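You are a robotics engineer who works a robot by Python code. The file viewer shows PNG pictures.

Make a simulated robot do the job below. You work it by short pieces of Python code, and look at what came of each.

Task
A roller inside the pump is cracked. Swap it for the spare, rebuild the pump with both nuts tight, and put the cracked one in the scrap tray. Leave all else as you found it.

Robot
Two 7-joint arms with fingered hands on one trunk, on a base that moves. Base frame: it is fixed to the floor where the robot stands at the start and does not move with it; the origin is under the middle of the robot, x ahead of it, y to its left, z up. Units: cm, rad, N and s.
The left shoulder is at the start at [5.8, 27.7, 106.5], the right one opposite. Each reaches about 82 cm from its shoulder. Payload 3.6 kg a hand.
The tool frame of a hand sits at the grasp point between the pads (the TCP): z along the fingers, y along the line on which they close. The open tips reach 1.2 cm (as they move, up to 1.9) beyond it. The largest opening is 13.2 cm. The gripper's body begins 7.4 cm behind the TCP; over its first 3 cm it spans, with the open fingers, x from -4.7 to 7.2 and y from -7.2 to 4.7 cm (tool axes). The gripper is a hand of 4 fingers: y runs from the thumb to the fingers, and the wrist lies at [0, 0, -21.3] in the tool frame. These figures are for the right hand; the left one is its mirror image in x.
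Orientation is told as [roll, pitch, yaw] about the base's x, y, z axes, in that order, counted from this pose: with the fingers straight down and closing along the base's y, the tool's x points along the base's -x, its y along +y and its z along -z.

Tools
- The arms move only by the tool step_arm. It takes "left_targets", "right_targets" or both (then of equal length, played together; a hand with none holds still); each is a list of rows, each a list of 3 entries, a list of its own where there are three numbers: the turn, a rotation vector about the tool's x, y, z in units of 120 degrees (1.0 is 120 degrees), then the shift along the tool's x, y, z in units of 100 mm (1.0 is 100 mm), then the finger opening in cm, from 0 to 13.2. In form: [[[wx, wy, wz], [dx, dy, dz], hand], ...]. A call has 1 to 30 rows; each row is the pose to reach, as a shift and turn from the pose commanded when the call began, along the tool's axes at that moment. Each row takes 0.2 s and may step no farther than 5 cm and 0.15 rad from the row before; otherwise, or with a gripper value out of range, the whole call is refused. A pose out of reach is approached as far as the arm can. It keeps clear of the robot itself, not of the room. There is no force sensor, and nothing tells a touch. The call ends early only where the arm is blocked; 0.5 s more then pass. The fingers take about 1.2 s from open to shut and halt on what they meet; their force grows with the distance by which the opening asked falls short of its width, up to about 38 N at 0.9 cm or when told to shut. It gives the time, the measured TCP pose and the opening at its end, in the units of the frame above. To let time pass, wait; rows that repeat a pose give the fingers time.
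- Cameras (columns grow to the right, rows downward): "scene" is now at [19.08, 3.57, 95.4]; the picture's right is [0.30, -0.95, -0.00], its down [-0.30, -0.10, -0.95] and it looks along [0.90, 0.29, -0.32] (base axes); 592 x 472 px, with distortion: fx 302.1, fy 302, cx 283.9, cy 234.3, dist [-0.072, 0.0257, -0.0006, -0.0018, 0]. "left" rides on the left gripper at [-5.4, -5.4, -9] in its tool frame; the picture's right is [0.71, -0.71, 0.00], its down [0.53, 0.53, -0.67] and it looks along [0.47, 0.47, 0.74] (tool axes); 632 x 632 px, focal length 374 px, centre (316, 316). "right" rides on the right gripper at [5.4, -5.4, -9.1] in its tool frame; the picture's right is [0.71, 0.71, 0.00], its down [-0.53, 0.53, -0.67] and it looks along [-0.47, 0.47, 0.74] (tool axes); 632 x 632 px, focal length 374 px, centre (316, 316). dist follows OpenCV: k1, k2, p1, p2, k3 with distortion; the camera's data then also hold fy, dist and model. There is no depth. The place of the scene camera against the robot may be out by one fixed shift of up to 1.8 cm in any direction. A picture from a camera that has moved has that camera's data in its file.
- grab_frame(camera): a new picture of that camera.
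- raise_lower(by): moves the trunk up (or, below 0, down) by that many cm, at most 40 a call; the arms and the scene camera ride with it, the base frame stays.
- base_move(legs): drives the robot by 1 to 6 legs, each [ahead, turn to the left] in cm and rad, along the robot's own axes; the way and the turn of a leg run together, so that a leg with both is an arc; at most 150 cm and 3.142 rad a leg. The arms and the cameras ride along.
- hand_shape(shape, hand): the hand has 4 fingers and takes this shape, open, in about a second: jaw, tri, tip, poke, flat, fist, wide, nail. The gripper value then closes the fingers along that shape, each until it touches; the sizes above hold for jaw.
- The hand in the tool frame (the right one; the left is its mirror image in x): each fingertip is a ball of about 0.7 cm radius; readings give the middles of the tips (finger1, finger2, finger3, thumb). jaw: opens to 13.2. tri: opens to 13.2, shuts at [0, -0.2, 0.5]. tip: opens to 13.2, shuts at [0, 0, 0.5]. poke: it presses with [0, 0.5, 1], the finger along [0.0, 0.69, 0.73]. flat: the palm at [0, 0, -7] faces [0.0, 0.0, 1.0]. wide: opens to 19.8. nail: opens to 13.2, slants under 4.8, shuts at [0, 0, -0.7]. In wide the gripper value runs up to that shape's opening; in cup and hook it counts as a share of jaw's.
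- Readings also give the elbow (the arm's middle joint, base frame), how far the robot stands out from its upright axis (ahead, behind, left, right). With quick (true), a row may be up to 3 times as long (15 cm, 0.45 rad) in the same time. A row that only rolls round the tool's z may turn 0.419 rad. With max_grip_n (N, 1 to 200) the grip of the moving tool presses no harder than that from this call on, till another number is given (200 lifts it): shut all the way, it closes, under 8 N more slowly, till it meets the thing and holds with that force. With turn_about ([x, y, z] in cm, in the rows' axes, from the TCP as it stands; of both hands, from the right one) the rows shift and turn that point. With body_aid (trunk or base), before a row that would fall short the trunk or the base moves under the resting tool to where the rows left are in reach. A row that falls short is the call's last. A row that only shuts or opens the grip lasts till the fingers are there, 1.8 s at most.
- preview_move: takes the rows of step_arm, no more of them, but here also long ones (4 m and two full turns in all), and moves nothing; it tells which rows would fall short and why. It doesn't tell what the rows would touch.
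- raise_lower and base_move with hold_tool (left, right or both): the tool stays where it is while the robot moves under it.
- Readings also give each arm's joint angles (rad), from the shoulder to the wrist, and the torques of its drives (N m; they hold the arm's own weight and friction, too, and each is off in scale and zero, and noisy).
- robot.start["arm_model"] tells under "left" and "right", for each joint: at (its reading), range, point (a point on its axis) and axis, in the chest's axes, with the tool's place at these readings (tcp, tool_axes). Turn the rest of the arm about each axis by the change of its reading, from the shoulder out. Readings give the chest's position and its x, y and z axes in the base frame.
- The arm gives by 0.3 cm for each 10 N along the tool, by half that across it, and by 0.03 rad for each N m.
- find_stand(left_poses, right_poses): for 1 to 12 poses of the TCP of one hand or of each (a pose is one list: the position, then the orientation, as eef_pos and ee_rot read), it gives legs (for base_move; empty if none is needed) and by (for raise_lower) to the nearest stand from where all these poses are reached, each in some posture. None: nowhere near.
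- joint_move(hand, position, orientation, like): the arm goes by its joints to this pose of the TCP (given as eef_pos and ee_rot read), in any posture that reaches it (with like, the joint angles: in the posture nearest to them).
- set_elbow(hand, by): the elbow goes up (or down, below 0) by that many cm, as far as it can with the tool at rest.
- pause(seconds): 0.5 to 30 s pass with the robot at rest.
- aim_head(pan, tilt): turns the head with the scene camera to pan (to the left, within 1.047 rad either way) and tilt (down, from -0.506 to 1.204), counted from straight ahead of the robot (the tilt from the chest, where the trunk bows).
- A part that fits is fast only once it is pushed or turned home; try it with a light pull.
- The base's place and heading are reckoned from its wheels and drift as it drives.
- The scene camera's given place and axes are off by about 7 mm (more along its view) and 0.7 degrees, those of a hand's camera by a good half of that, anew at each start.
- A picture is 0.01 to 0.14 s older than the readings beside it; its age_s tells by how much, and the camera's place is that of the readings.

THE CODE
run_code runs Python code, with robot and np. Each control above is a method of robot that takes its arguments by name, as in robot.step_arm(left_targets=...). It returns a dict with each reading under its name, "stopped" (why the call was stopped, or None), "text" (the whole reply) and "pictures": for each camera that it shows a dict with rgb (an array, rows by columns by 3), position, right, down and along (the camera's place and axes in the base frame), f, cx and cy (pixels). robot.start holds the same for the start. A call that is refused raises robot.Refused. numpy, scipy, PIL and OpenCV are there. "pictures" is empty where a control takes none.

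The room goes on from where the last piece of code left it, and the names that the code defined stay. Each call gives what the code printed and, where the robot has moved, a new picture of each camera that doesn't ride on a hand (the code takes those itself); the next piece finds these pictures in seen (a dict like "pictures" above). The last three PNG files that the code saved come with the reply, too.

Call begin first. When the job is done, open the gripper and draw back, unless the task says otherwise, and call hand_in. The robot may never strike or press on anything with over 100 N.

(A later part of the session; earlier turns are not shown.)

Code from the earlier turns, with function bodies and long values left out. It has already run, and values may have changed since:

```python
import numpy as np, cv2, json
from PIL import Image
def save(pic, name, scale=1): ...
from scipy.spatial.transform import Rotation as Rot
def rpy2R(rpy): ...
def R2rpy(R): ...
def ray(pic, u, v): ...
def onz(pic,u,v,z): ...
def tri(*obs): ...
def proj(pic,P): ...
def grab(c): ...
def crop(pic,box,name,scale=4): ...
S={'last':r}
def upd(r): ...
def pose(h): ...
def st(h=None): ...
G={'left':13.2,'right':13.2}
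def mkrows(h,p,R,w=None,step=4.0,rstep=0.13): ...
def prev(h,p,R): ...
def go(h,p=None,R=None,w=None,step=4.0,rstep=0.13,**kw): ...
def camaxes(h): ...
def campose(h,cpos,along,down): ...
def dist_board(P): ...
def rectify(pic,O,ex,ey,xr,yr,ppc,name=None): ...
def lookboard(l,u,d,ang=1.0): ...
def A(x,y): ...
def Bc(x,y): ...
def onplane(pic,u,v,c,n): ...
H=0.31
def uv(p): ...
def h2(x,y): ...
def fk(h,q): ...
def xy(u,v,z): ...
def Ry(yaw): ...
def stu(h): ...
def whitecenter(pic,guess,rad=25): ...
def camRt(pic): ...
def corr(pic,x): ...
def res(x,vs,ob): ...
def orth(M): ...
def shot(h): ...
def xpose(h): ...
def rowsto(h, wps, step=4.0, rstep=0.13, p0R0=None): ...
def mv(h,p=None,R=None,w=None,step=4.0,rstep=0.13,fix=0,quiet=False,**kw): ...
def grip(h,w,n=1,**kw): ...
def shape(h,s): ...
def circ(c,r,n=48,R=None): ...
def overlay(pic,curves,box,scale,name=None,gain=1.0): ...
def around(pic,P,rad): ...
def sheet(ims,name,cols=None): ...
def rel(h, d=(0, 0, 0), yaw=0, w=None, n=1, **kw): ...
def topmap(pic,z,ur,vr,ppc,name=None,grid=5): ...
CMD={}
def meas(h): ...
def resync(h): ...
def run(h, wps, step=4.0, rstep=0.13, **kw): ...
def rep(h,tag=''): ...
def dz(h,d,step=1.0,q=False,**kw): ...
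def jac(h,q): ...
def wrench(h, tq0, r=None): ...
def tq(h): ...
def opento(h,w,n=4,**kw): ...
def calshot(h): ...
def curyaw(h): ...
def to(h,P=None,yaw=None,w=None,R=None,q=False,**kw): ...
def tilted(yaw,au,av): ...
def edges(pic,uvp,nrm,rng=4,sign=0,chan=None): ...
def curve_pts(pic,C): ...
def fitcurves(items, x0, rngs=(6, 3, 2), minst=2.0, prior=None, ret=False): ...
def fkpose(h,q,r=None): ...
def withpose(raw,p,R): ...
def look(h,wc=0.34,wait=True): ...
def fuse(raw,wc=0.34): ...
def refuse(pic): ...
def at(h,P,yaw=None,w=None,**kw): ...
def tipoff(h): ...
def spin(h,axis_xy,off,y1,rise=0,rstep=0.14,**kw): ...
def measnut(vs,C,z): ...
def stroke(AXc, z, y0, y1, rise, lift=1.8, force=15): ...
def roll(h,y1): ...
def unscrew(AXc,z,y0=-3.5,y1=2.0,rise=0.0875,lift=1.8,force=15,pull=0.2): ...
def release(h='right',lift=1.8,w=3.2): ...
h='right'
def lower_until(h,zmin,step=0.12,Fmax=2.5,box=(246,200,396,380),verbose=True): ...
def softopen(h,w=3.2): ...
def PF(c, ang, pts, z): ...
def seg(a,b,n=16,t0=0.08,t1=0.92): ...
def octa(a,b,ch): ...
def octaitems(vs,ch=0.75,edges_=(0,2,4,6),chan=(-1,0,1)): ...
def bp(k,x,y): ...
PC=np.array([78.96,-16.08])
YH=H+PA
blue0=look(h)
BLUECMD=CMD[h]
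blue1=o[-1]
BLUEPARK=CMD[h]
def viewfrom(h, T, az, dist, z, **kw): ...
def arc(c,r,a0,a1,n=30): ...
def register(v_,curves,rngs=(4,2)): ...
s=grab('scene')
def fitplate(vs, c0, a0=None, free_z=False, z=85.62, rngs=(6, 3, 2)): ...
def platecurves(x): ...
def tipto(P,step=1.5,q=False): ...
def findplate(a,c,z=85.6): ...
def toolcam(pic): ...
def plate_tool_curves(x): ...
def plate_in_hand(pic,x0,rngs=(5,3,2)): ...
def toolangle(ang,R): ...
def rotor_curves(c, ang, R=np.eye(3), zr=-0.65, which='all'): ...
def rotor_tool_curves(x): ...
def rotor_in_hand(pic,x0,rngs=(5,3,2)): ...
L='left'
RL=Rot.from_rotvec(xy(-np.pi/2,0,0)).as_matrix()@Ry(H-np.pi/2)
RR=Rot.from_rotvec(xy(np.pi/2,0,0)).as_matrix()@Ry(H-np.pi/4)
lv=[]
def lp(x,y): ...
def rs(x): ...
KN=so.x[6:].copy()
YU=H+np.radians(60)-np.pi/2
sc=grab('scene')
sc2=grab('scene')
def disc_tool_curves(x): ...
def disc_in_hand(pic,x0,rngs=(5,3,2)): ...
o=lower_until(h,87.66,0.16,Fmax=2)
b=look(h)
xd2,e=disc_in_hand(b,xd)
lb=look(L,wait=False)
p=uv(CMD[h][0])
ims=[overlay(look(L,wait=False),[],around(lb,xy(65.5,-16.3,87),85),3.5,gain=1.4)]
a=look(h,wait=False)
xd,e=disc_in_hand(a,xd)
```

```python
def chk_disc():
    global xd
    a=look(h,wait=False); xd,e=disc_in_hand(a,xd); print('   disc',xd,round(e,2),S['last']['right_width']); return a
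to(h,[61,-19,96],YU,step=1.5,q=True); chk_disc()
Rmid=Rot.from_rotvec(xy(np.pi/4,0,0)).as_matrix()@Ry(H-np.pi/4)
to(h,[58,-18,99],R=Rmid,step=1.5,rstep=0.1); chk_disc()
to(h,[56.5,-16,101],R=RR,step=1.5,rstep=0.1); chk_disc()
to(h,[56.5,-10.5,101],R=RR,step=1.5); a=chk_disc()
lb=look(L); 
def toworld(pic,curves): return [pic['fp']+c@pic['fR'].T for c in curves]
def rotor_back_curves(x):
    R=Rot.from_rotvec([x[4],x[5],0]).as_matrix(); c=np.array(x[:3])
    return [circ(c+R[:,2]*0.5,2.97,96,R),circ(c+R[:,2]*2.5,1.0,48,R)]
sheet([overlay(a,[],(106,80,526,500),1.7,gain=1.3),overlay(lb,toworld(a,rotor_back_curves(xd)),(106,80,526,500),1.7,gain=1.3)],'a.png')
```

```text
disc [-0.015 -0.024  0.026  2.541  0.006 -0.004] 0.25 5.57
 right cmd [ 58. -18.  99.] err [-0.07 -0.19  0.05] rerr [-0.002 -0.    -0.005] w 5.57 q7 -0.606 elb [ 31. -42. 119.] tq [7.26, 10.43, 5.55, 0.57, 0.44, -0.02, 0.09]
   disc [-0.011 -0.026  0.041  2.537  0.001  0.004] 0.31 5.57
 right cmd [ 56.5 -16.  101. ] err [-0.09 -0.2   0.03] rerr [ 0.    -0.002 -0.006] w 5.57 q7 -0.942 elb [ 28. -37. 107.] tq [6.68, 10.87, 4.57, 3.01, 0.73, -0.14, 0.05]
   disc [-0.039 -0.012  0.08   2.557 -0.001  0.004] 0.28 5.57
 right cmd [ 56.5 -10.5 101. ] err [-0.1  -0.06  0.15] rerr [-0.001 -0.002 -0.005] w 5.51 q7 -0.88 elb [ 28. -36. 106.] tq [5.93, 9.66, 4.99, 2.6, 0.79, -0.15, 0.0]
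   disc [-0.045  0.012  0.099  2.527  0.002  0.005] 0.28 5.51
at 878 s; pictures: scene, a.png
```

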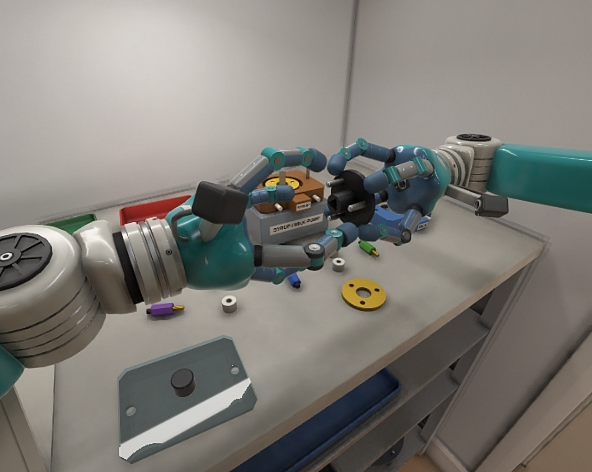

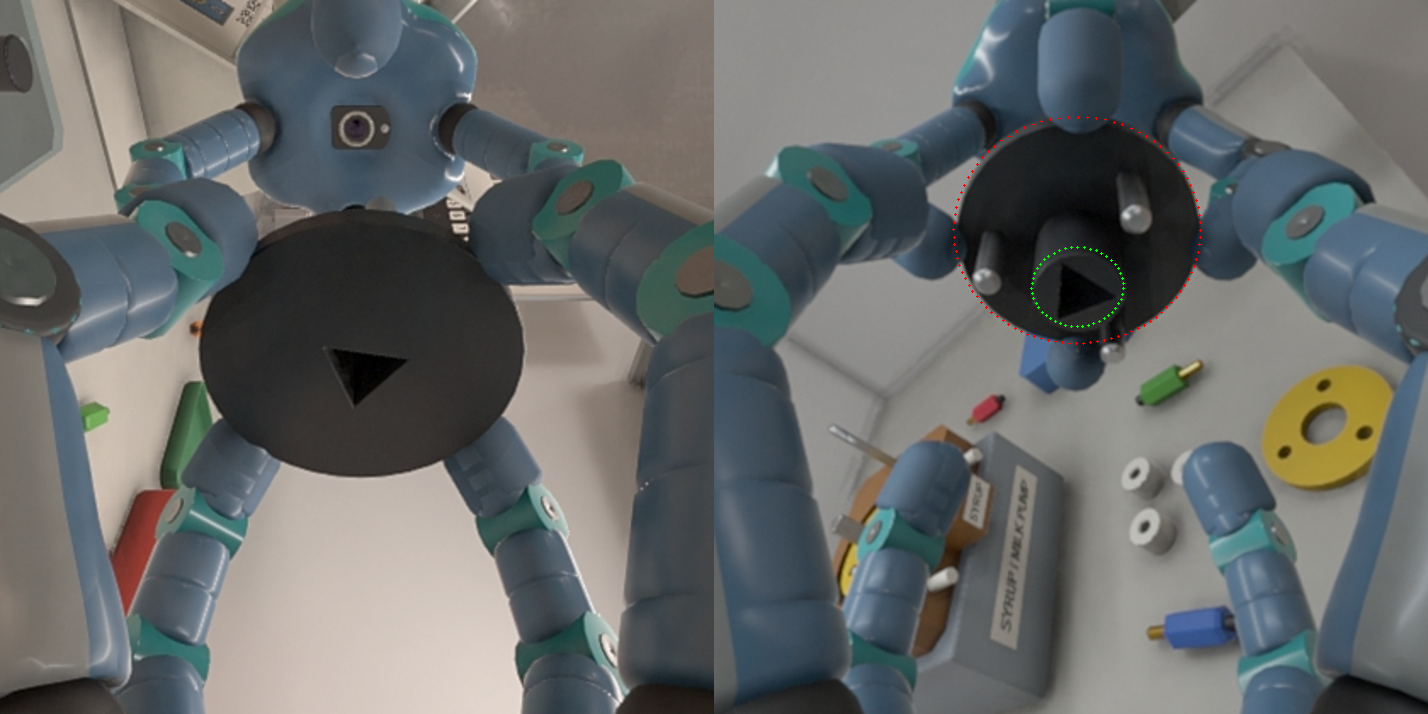

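```python
def rotor_up_tool(x):
    # rotor with its hub towards the palm; x[:3]: middle of the disc's upper face; x[3]: angle of a pin in the tool frame
    R=Rot.from_rotvec([x[4],x[5],0]).as_matrix(); c=np.array(x[:3]); up=-R[:,2]
    V=[c+up*2.0+R@np.array([0.88*np.cos(x[3]+np.pi/3+k*2*np.pi/3),0.88*np.sin(x[3]+np.pi/3+k*2*np.pi/3),0]) for k in range(3)]
    pins=[circ(c+up*1.85+R@np.array([2.05*np.cos(x[3]+k*2*np.pi/3),2.05*np.sin(x[3]+k*2*np.pi/3),0]),0.17,12,R) for k in range(3)]
    return [circ(c,2.97,96,R),circ(c+up*2.0,1.0,48,R)]+[seg(V[k],V[(k+1)%3],10,0.12,0.88) for k in range(3)]+pins
def rotor_up_in_hand(pic,x0,rngs=(5,3,2),n=5):
    t=toolcam(pic); x,e,k=fitcurves([(t,lambda x,i=i:rotor_up_tool(x)[i],0,None) for i in range(n)],x0,rngs=rngs,minst=1.0,prior=[1,1,1,1,.03,.03]); return x,e
to(h,[56.58,-7.5,100.95],R=RR,step=1.0); to(h,[56.58,-5.62,100.95],R=RR,step=0.6); a=chk_disc(); lb=look(L,wait=False)
R_=Rot.from_rotvec([xd[4],xd[5],0]).as_matrix(); cw=a['fp']+a['fR']@(xd[:3]+R_[:,2]*0.5); pw=a['fR']@np.array([np.cos(xd[3]+np.pi/3),np.sin(xd[3]+np.pi/3),0])
pl=lb['fR'].T@pw; xl=np.r_[lb['fR'].T@(cw-lb['fp']),np.arctan2(pl[1],pl[0]),0,0]; print('pred',xl)
xl,e=rotor_up_in_hand(lb,xl); print('fit',xl,e)
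sheet([overlay(a,[],(106,80,526,500),1.7,gain=1.3),overlay(toolcam(lb),rotor_up_tool(xl),(106,80,526,500),1.7,gain=1.5)],'a.png')
```

```text
right cmd [ 56.58  -7.5  100.95] err [-0.15 -0.05  0.07] rerr [-0.002 -0.002 -0.005] w 5.52 q7 -0.846 elb [ 28. -35. 105.] tq [6.29, 8.77, 4.6, 3.34, 0.77, -0.09, 0.0]
 right cmd [ 56.58  -5.62 100.95] err [-0.07  0.    0.17] rerr [-0.001 -0.002 -0.005] w 5.52 q7 -0.826 elb [ 28. -35. 104.] tq [6.75, 7.88, 4.79, 3.16, 0.77, -0.04, 0.02]
   disc [-0.039  0.003  0.085  2.542  0.001  0.002] 0.34 5.52
pred [-0.058  0.004  0.024  0.34   0.     0.   ]
fit [ 0.029  0.053  0.003  0.344  0.03  -0.033] 0.48036216491172035
at 880 s; pictures: scene, a.png
```

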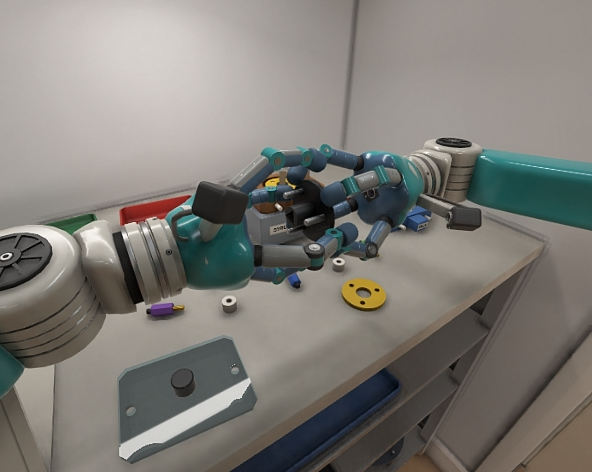

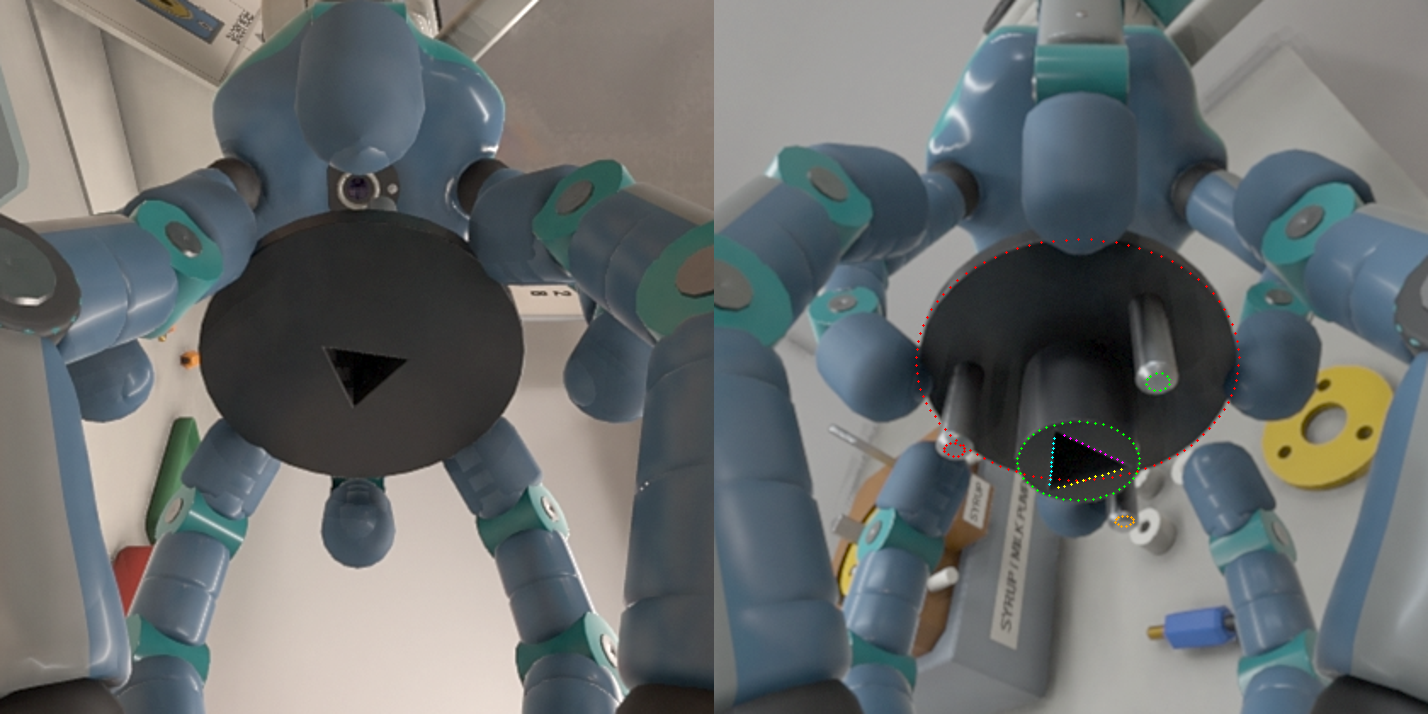

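```python
run(L,[(None,None,7.0),(None,None,6.5),(None,None,6.2),(None,None,0)],max_grip_n=7); r=opento(L,0,4)
if 5.2<r['left_width']<6.1:
    run(h,[(None,None,6.0),(None,None,6.4),(None,None,6.9),(None,None,7.4),(None,None,7.4)])
    lb=look(L,wait=False); xl,e=rotor_up_in_hand(lb,xl); print(xl,e,S['last']['left_width'])
    to(h,[56.58,-12,100.95],R=RR,step=1.2,q=True)
    lb=look(L,wait=False); xl,e=rotor_up_in_hand(lb,xl); print(xl,e,S['last']['left_width'])
    overlay(toolcam(lb),rotor_up_tool(xl),(106,80,526,500),2,'a.png',gain=1.5)
```

```text
width 5.66 tips [[-3.52, 0.0, 0.52], [-0.02, 3.45, 0.45], [3.38, -0.01, 0.53], [-0.04, -3.34, 0.44]]
[ 0.011  0.13  -0.014  0.351  0.009 -0.033] 0.3858877094783926 5.66
[ 0.057  0.143  0.01   0.344  0.03  -0.032] 0.5352295065174623 5.66
at 888 s; pictures: scene, a.png
```

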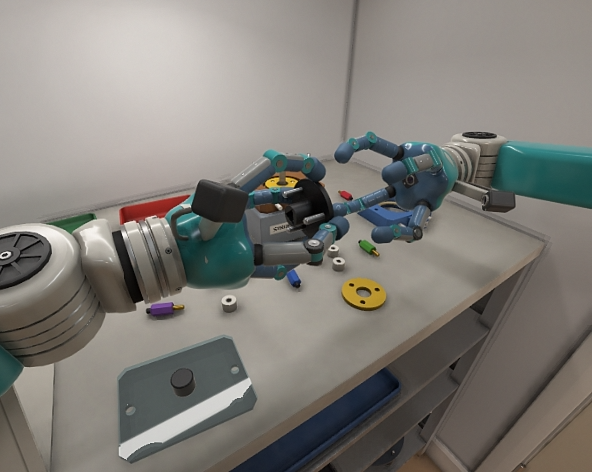

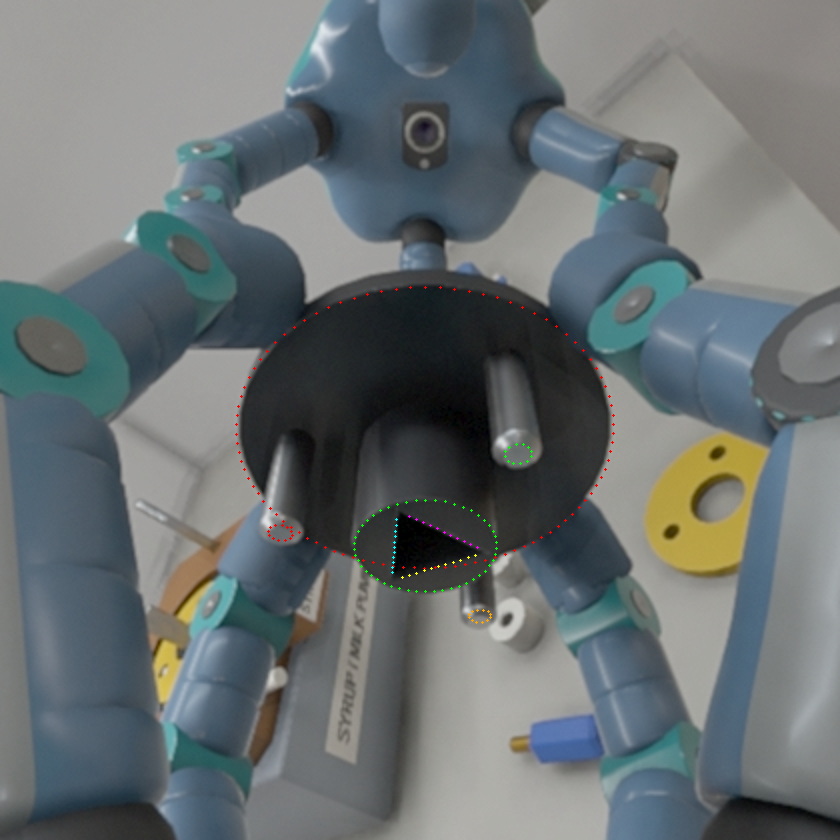

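```python
def chk_rot(hh,x):
    a=look(hh,wait=False); x,e=rotor_up_in_hand(a,x); print('   rotor',x,round(e,2),S['last'][hh+'_width']); return a,x
RLm=Rot.from_rotvec(xy(-np.pi/4,0,0)).as_matrix()@Ry(H-np.pi/2)
to(L,[56.5,0,99],R=RLm,step=1.5,rstep=0.1); lb,xl=chk_rot(L,xl)
to(L,[56.5,7,94],R=Ry(H-np.pi/2),step=1.5,rstep=0.1); lb,xl=chk_rot(L,xl)
offw=uv(Ry(H-np.pi/2)@np.array([xl[0],xl[1],0])); kc=uv(KN)[:2]-offw[:2]+[0.05,-0.03]; print(kc)
to(L,[*kc,89.5],R=Ry(H-np.pi/2),step=1.2); lb,xl=chk_rot(L,xl)
to(L,[*kc,87.9],R=Ry(H-np.pi/2),step=0.6)
o=lower_until(L,87.3,0.08,Fmax=1.8); lb,xl=chk_rot(L,xl); print(uv(lb['fp']+lb['fR']@xl[:3]))
overlay(toolcam(lb),rotor_up_tool(xl),(106,80,526,500),2,'a.png',gain=1.5);
```

```text
left cmd [56.5  0.  99. ] err [-0.07 -0.1  -0.09] rerr [ 0.001  0.001 -0.   ] w 5.66 q7 -1.539 elb [ 54.  44. 116.] tq [12.84, 1.55, 6.37, 1.65, 0.01, -0.5, 0.01]
   rotor [ 0.057  0.172  0.047  0.343  0.02  -0.031] 0.42 5.66
 left cmd [56.5  7.  94. ] err [-0.02  0.    0.03] rerr [ 0.002  0.001 -0.   ] w 5.66 q7 -1.541 elb [ 54.  35. 122.] tq [12.93, 3.11, 5.55, 0.27, 0.09, 0.07, -0.06]
   rotor [ 0.045  0.196  0.039  0.348  0.027 -0.022] 0.46 5.66
[56.367  9.417]
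 left cmd [56.37  9.42 89.5 ] err [-0.03 -0.07  0.12] rerr [-0.001  0.    -0.001] w 5.65 q7 -1.534 elb [ 54.  37. 120.] tq [12.04, 2.89, 5.43, 1.08, -0.02, -0.01, 0.01]
   rotor [ 0.006  0.189 -0.006  0.353  0.009 -0.023] 0.33 5.65
 left cmd [56.37  9.42 87.9 ] err [-0.13 -0.11 -0.06] rerr [ 0.     0.    -0.001] w 5.66 q7 -1.545 elb [ 54.  37. 119.] tq [12.76, 3.03, 5.71, 1.12, 0.08, 0.05, -0.01]
  z 87.82 err [-0.03 -0.04  0.01] F [0.1 0.4 1.1] w 5.66
  z 87.74 err [-0.09 -0.06  0.04] F [-0.2  0.1  0.9] w 5.66
  z 87.66 err [-0.04  0.    0.01] F [-0.   0.1  1.3] w 5.66
  z 87.58 err [-0.08 -0.1   0.04] F [0.1 0.4 1.1] w 5.66
  z 87.5 err [0.03 0.05 0.12] F [ 0.1 -0.9  3.1] w 5.6
   rotor [ 0.007  0.201 -0.02   0.353  0.007 -0.027] 0.33 5.6
[56.587  9.454 87.6  ]
at 899 s; pictures: scene, a.png
```

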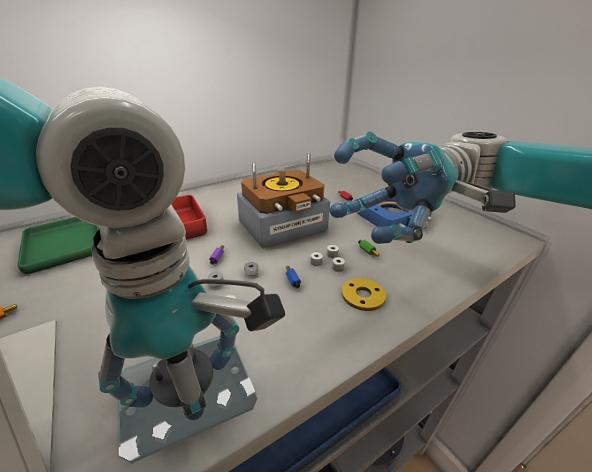

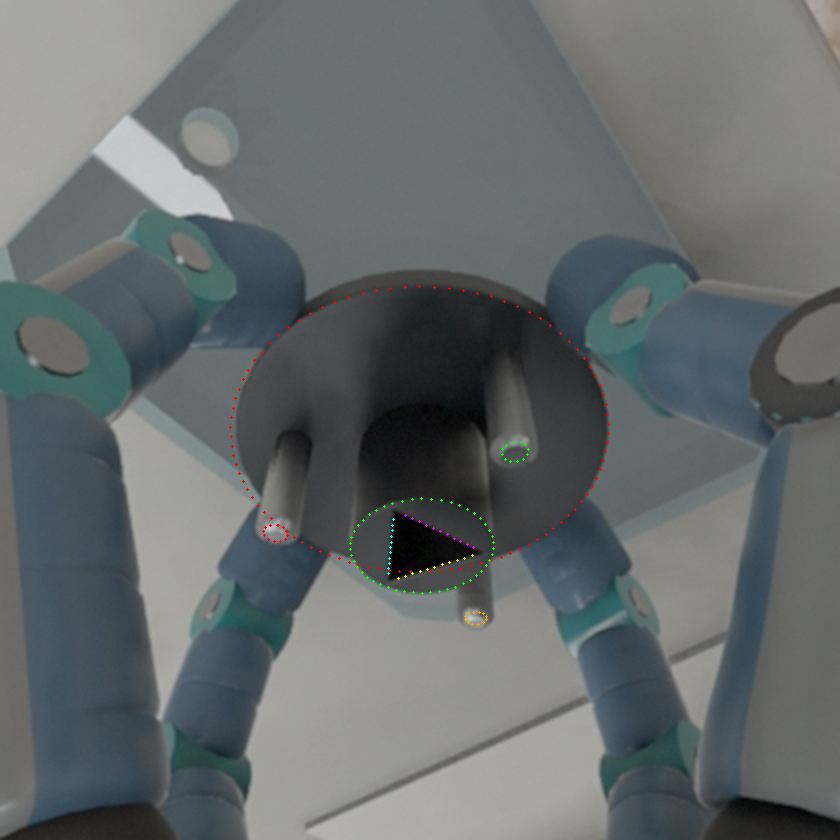

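```python
L='left'; h='right'
a0=look(L,wait=False)
dz(L,0.03,q=True)
run(L,[(None,None,w) for w in (5.2,5.5,5.8,6.1,6.4,6.8,7.2,7.6,7.6,7.6)])
a1=look(L); print(S['last']['left_width'],S['last']['left_fingertips'])
sheet([Image.fromarray(a0['rgb']),Image.fromarray(a1['rgb'])],'a.png')
```

```text
7.56 [[-4.32, 0.01, 0.49], [-0.04, 4.39, 0.5], [4.41, -0.01, 0.6], [0.06, -4.55, 0.5]]
at 903 s; pictures: scene, a.png
```

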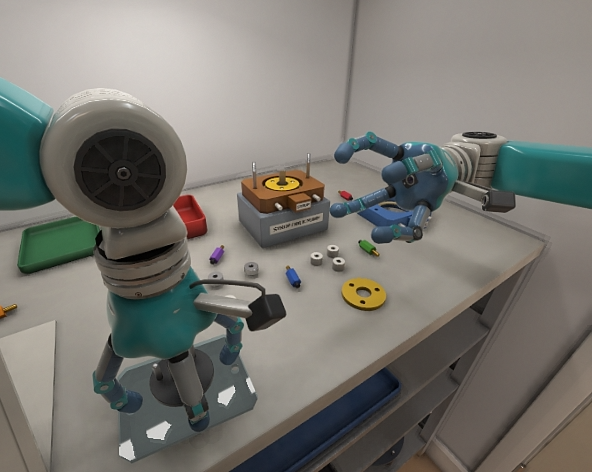

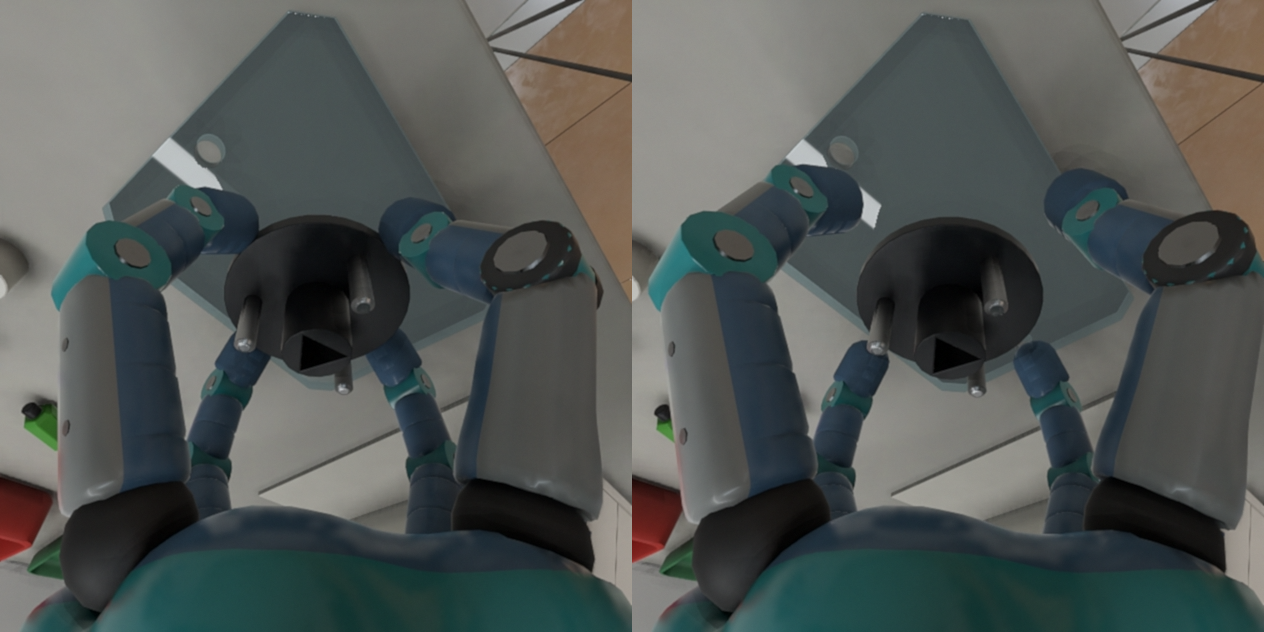

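```python
dz(L,3.0,step=0.8,q=True); ra=look(L)
dz(L,3.0,step=1.5,q=True); rb=look(L)
sheet([Image.fromarray(ra['rgb']),Image.fromarray(rb['rgb'])],'a.png')
to(L,[56,10,116],q=True); to(L,[52,28,123])
```

```text
left cmd [ 52.  28. 123.] err [-0.22  0.11 -0.06] rerr [ 0.     0.001 -0.001] w 7.56 q7 -1.494 elb [ 52.  56. 138.] tq [11.16, 3.04, 4.81, -2.29, 0.12, 0.13, -0.05]
at 909 s; pictures: scene, a.png
```

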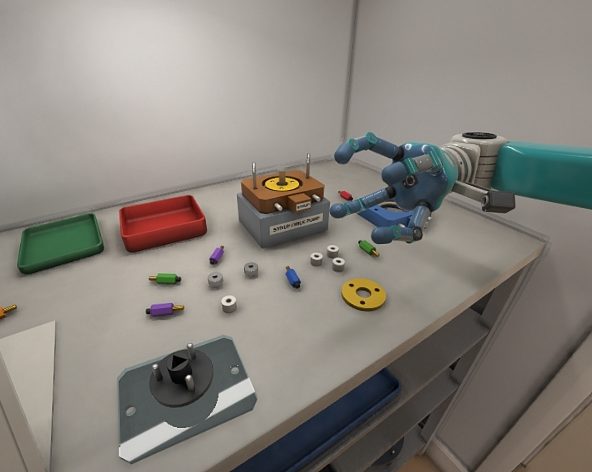

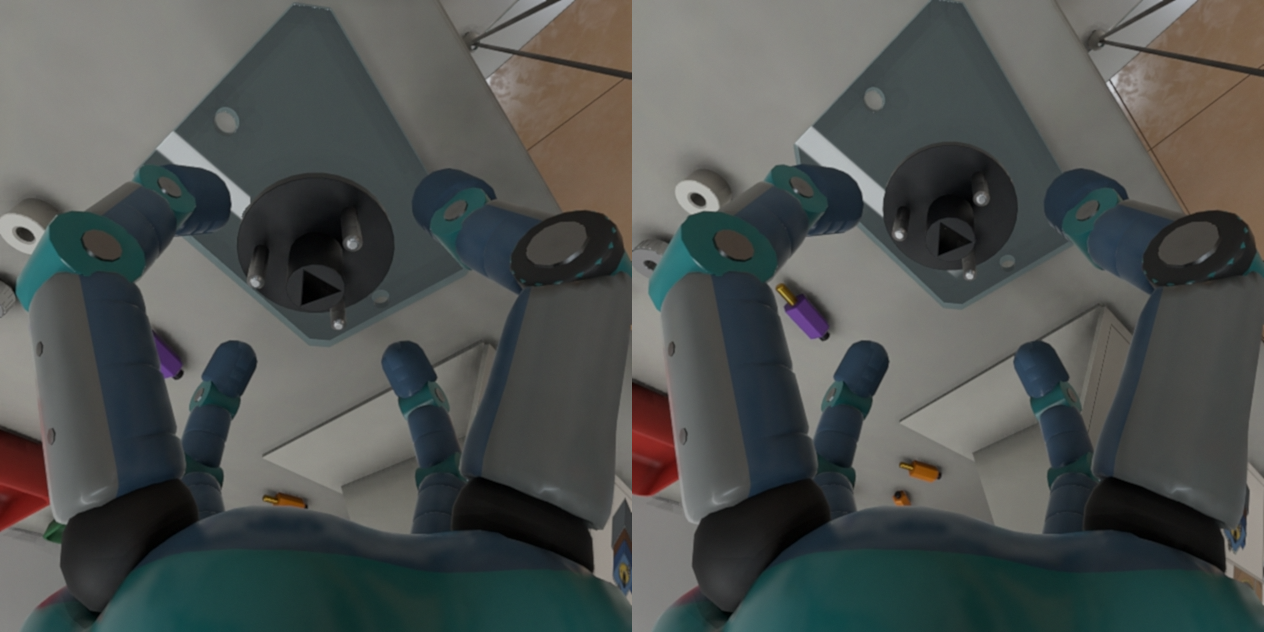

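```python
to(h,[60,-14,106],R=Ry(-0.47))
print(curyaw(h))
v1=viewfrom(h,PC,np.pi*1.0,1.0,102.0)
rep(h)
save(v1,'a.png',1.5)
sN=grab('scene')
print(np.round(uv(onz(sN,54,321,85.3)),1))
```

```text
right cmd [ 60. -14. 106.] err [ 0.03 -0.14  0.13] rerr [-0.001  0.002 -0.004] w 7.34 q7 0.236 elb [ 42. -37. 123.] tq [10.17, 7.36, 5.38, 0.15, 0.07, 0.02, 0.0]
-0.47000000000000014
 right cmd [ 77.96 -16.08 102.  ] err [-0.08 -0.23  0.16] rerr [0.003 0.003 0.004] w 7.34 q7 -0.298 elb [ 52. -27. 121.] tq [14.48, 7.0, 4.58, 1.34, -0.04, 0.0, 0.05]
 right cmd [ 77.96 -16.08 102.  ] err [-0.06 -0.23  0.12] rerr [0.001 0.    0.002] w 7.34 q7 -0.297 elb [ 52. -27. 121.] tq [14.71, 6.98, 5.09, 1.3, 0.03, 0.0, 0.07]
[73.8 21.8 85.3]
at 914 s; pictures: scene, a.png
```

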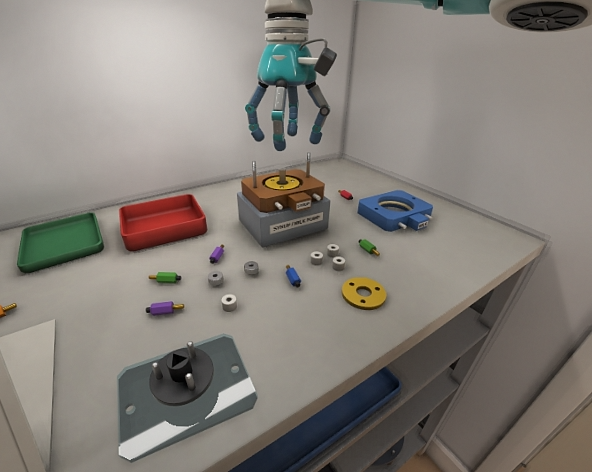

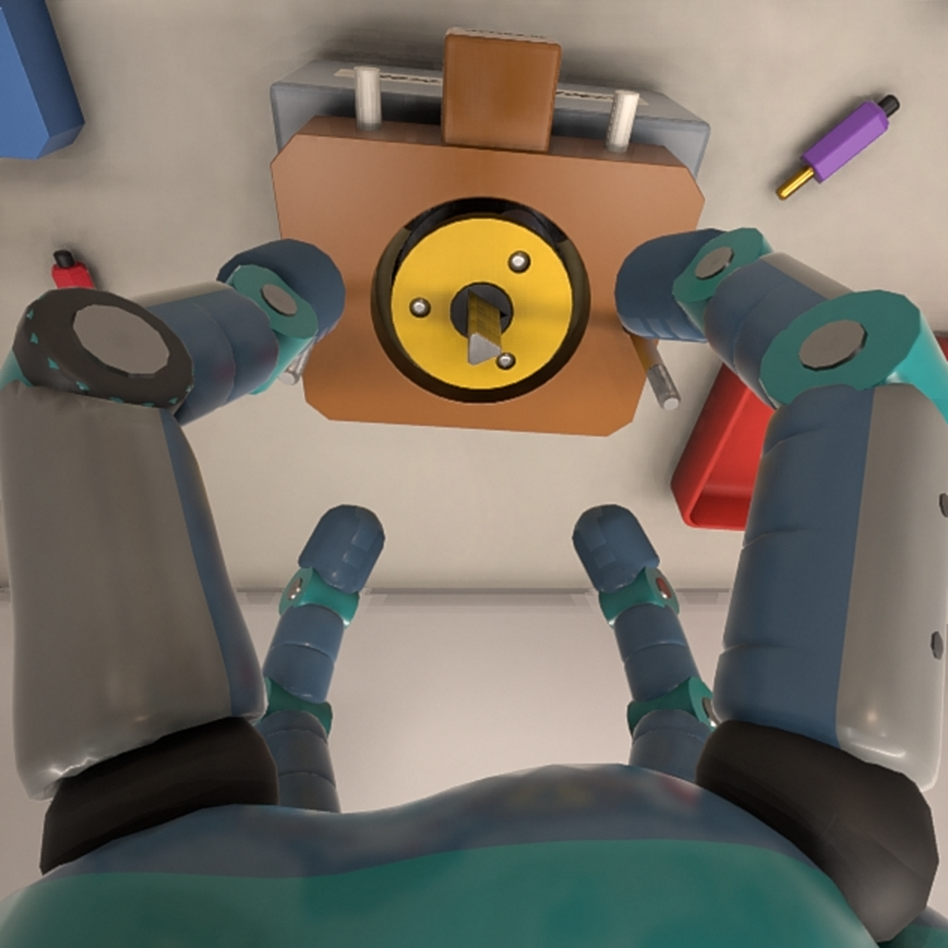

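```python
to(h,[*uv(BLUECMD[0])[:2],102],YH,q=True)
shape(h,'wide'); print(G[h]); opento(h,14.6)
print(uv(BLUECMD[0]))
to(h,[*uv(BLUECMD[0])[:2],97],YH,step=1.5)
a=look(h)
sheet([Image.fromarray(blue0['rgb']),Image.fromarray(blue1['rgb']),Image.fromarray(a['rgb'])],'a.png')
```

```text
13.2
width 14.49 tips [[7.86, -0.04, 0.13], [0.04, 7.93, 0.19], [-8.0, 0.03, 0.14], [0.0, -8.0, 0.2]]
[ 77.814 -15.908  95.7  ]
 right cmd [ 77.81 -15.91  97.  ] err [-0.03  0.01 -0.  ] rerr [-0.002  0.006 -0.005] w 14.49 q7 -1.005 elb [ 51. -27. 119.] tq [14.41, 7.08, 5.04, 1.35, -0.02, -0.02, 0.06]
at 921 s; pictures: scene, a.png
```

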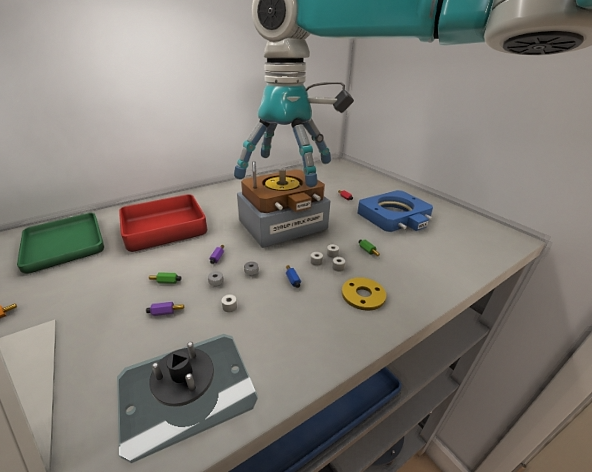

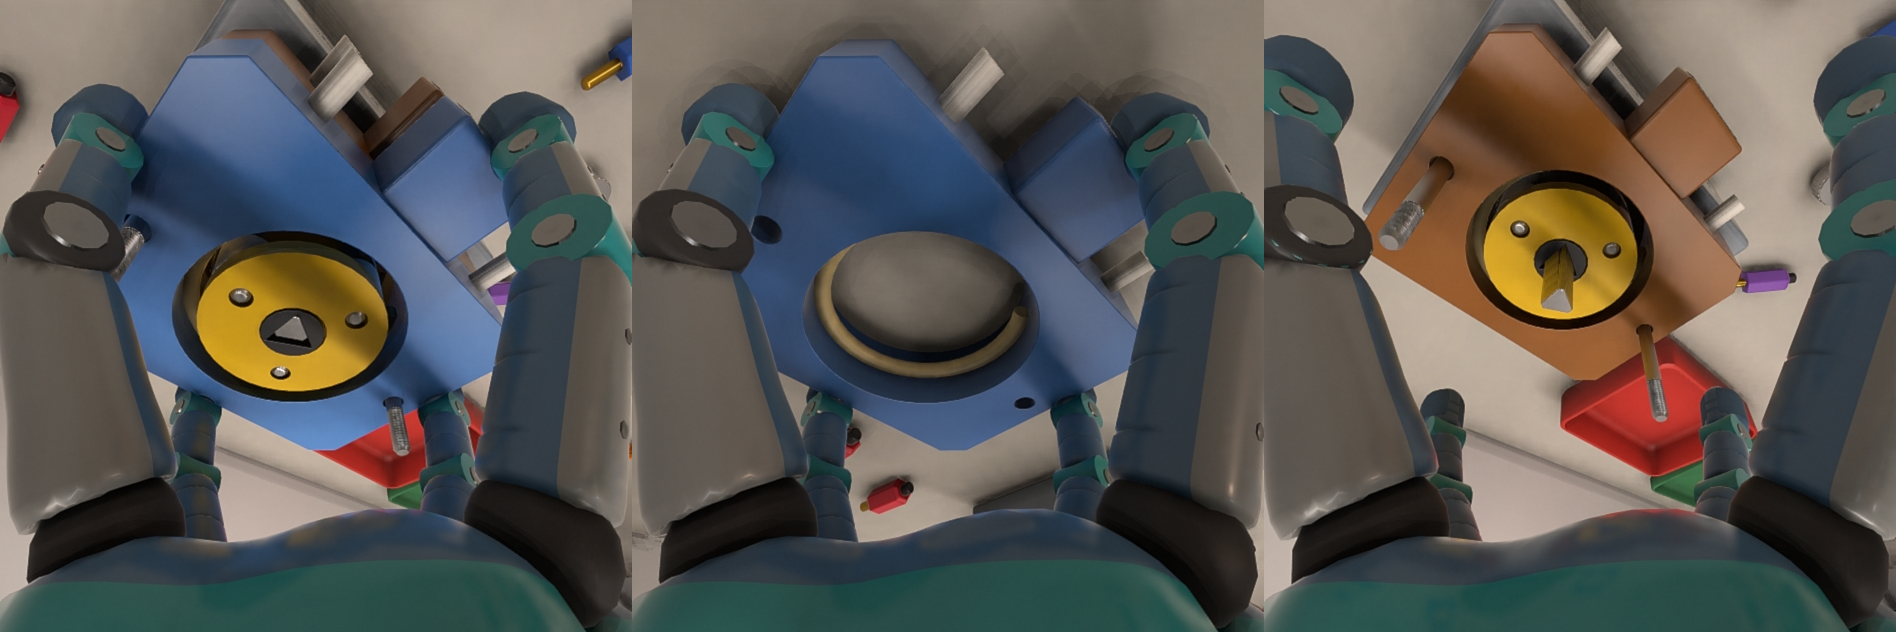

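```python
c=uv(BLUECMD[0])[:2]
to(h,[c[0]-0.15,c[1]-0.05,95.2],YH,step=1,q=True)
o=lower_until(h,93.2,step=0.4,Fmax=3)
a=look(h); sN=grab('scene')
sheet([Image.fromarray(a['rgb']),Image.fromarray(sN['rgb']).crop((210,90,370,250)).resize((632,632),Image.BICUBIC)],'a.png')
```

```text
z 94.8 err [-0.23 -0.1   0.03] F [ 0.5 -0.2 -1. ] w 14.49
  z 94.4 err [-0.09 -0.1   0.02] F [ 0.1 -0.4 -0.2] w 14.49
  z 94.0 err [-0.15 -0.09 -0.  ] F [ 0.5 -0.2 -0.9] w 14.49
  z 93.6 err [-0.11 -0.08 -0.09] F [ 0.2 -0.4  0.2] w 14.49
  z 93.2 err [-0.   -0.13 -0.02] F [ 0.1 -0.3 -0.6] w 14.49
at 925 s; pictures: scene, a.png
```

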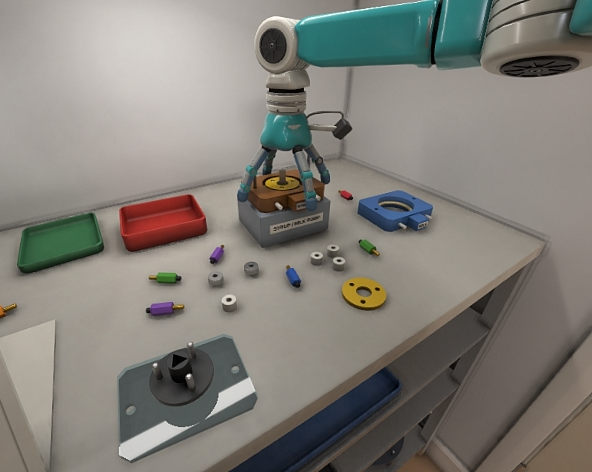

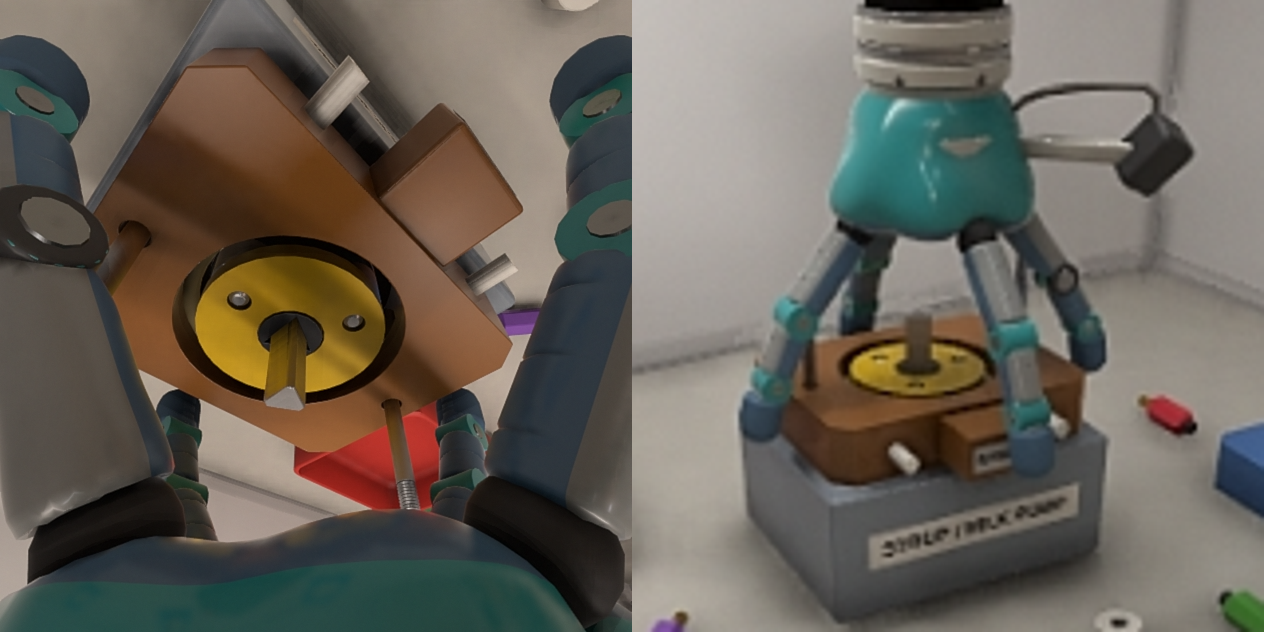

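```python
t0=tq(h)
run(h,[(None,None,w) for w in (13.8,13.2,12.6,12.0,11.4,10.5,10.5,10.5)],max_grip_n=16)
print(S['last']['right_width'],S['last']['right_fingertips'],np.round(wrench(h,t0),1))
brown0=look(h); BROWNCMD=CMD[h]; rep(h)
for d in (0.25,0.25,0.3):
    dz(h,d,q=True); b=look(h,wc=0,wait=False); print(round(CMD[h][0][2],2),np.round(uv(b['fp']-CMD[h][0]),2),np.round(wrench(h,t0),1),S['last']['right_width'])
sheet([Image.fromarray(brown0['rgb']),Image.fromarray(b['rgb'])],'a.png')
```

```text
12.6 [[6.31, -0.02, 0.8], [-0.01, 6.6, 0.65], [-6.5, 0.0, 0.75], [-0.12, -6.73, 0.65]] [1.2 0.4 1. ]
 right cmd [ 77.66 -15.96  93.2 ] err [ 0.01 -0.11  0.01] rerr [-0.002  0.006 -0.004] w 12.59 q7 -1.023 elb [ 51. -27. 118.] tq [14.48, 7.13, 4.26, 1.02, 0.07, -0.33, -0.02]
93.45 [ 0.04 -0.07 -0.2 ] [ 1.1  0.2 -3.4] 12.59
93.7 [-0.09 -0.13 -0.08] [ 0.3  0.1 -3. ] 12.59
94.0 [-0.02 -0.08  0.01] [ 0.3 -0.1 -3. ] 12.59
at 929 s; pictures: scene, a.png
```

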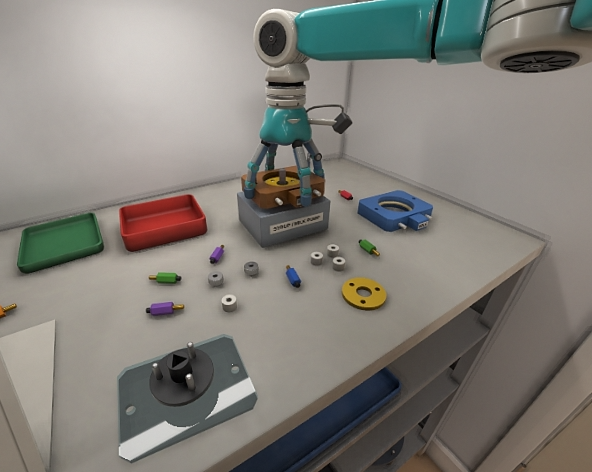

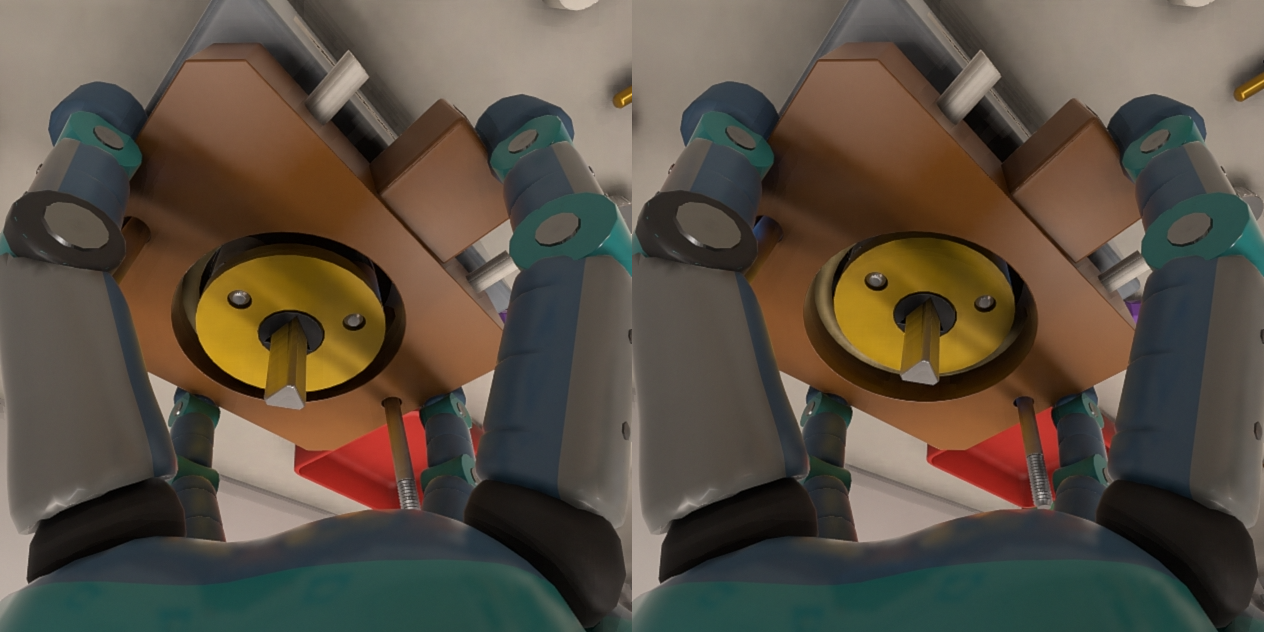

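```python
brownup=[]
for k in range(10):
    dz(h,0.8,q=True); b=look(h,wc=0,wait=False); F=wrench(h,t0); brownup.append((CMD[h],b))
    print(round(CMD[h][0][2],2),np.round(uv(b['fp']-CMD[h][0]),2),np.round(F,1),S['last']['right_width'])
    if F[2]<-8: break
sheet([Image.fromarray(brownup[i][1]['rgb']) for i in (2,-3,-1)],'a.png')
```

```text
94.8 [-0.16 -0.04  0.07] [ 2.3  0.5 -1.2] 12.59
95.6 [-0.2  -0.14 -0.07] [ 1.8  1.1 -3.4] 12.59
96.4 [-0.05 -0.15  0.06] [ 1.4  3.7 -3.3] 12.58
97.2 [-0.04 -0.1  -0.04] [ 2.3  3.3 -3.9] 12.58
98.0 [-0.08 -0.09 -0.08] [ 1.8  2.8 -3.5] 12.58
98.8 [-0.04 -0.06  0.07] [ 1.6  1.  -2.1] 12.58
99.6 [-0.08 -0.1   0.06] [ 1.3  1.3 -2.8] 12.58
100.4 [-0.02 -0.09  0.08] [-0.3  0.  -3. ] 12.58
101.2 [-0.2  -0.17  0.13] [-0.9 -0.1 -0.8] 12.58
102.0 [-0.12 -0.12  0.03] [-0.6 -0.5 -1.8] 12.63
at 938 s; pictures: scene, a.png
```

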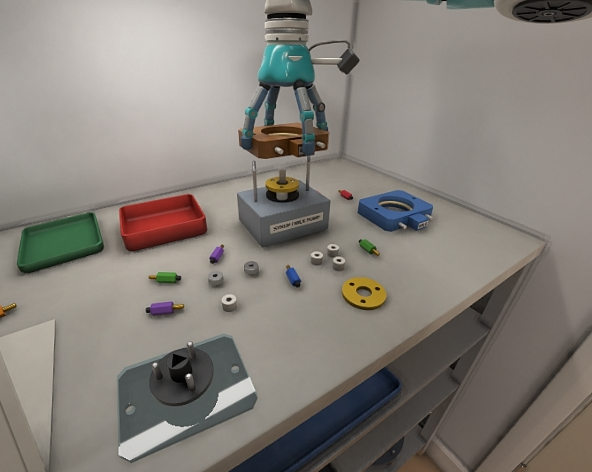

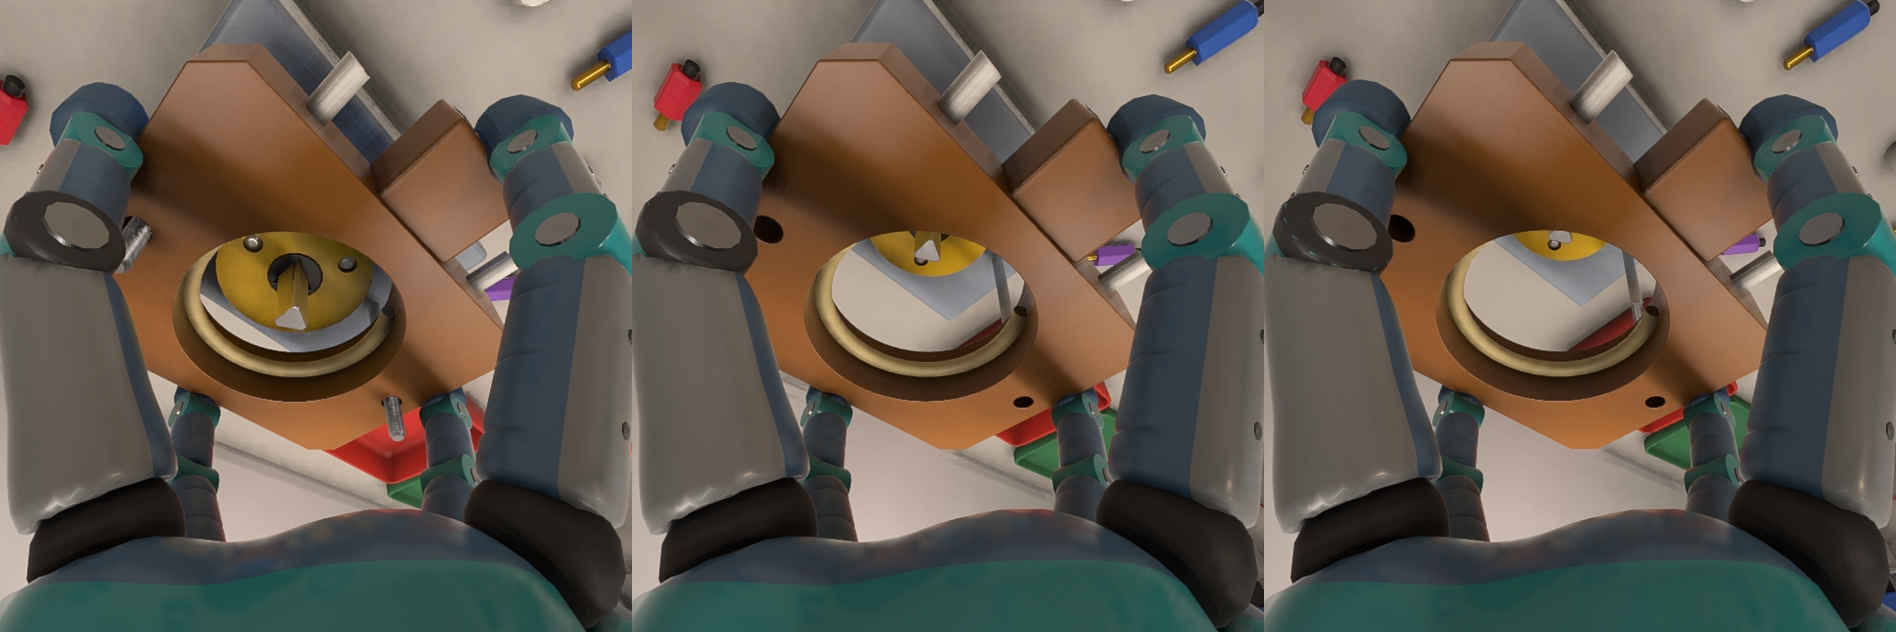

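```python
dz(h,0.6,q=True)
bp=uv(BLUEPARK[0])
to(h,[73,-27,102.6],step=2.5)
if uv(S['last']['right_elbow'])[1]>-42:
    to(h,[bp[0]-0.1,bp[1]-0.05,100],step=2.5)
    to(h,[bp[0]-0.1,bp[1]-0.05,91.5],step=2)
a=look(h); save(a,'a.png')
```

```text
right cmd [ 73.  -27.  102.6] err [-0.35 -0.02  0.1 ] rerr [-0.     0.005 -0.005] w 12.64 q7 -1.112 elb [ 45. -35. 123.] tq [14.51, 8.04, 6.34, 0.41, -0.03, -0.09, -0.04]
 right cmd [ 69.4  -37.55 100.  ] err [-0.18 -0.14 -0.02] rerr [-0.003  0.002 -0.004] w 12.48 q7 -1.36 elb [ 40. -38. 123.] tq [11.59, 11.15, 5.89, 0.07, -0.01, 0.08, -0.05]
 right cmd [ 69.4  -37.55  91.5 ] err [-0.2  -0.16  0.04] rerr [-0.004  0.001 -0.004] w 12.63 q7 -1.398 elb [ 41. -38. 119.] tq [12.41, 11.73, 5.82, 0.65, -0.02, -0.02, 0.04]
at 944 s; pictures: scene, a.png
```

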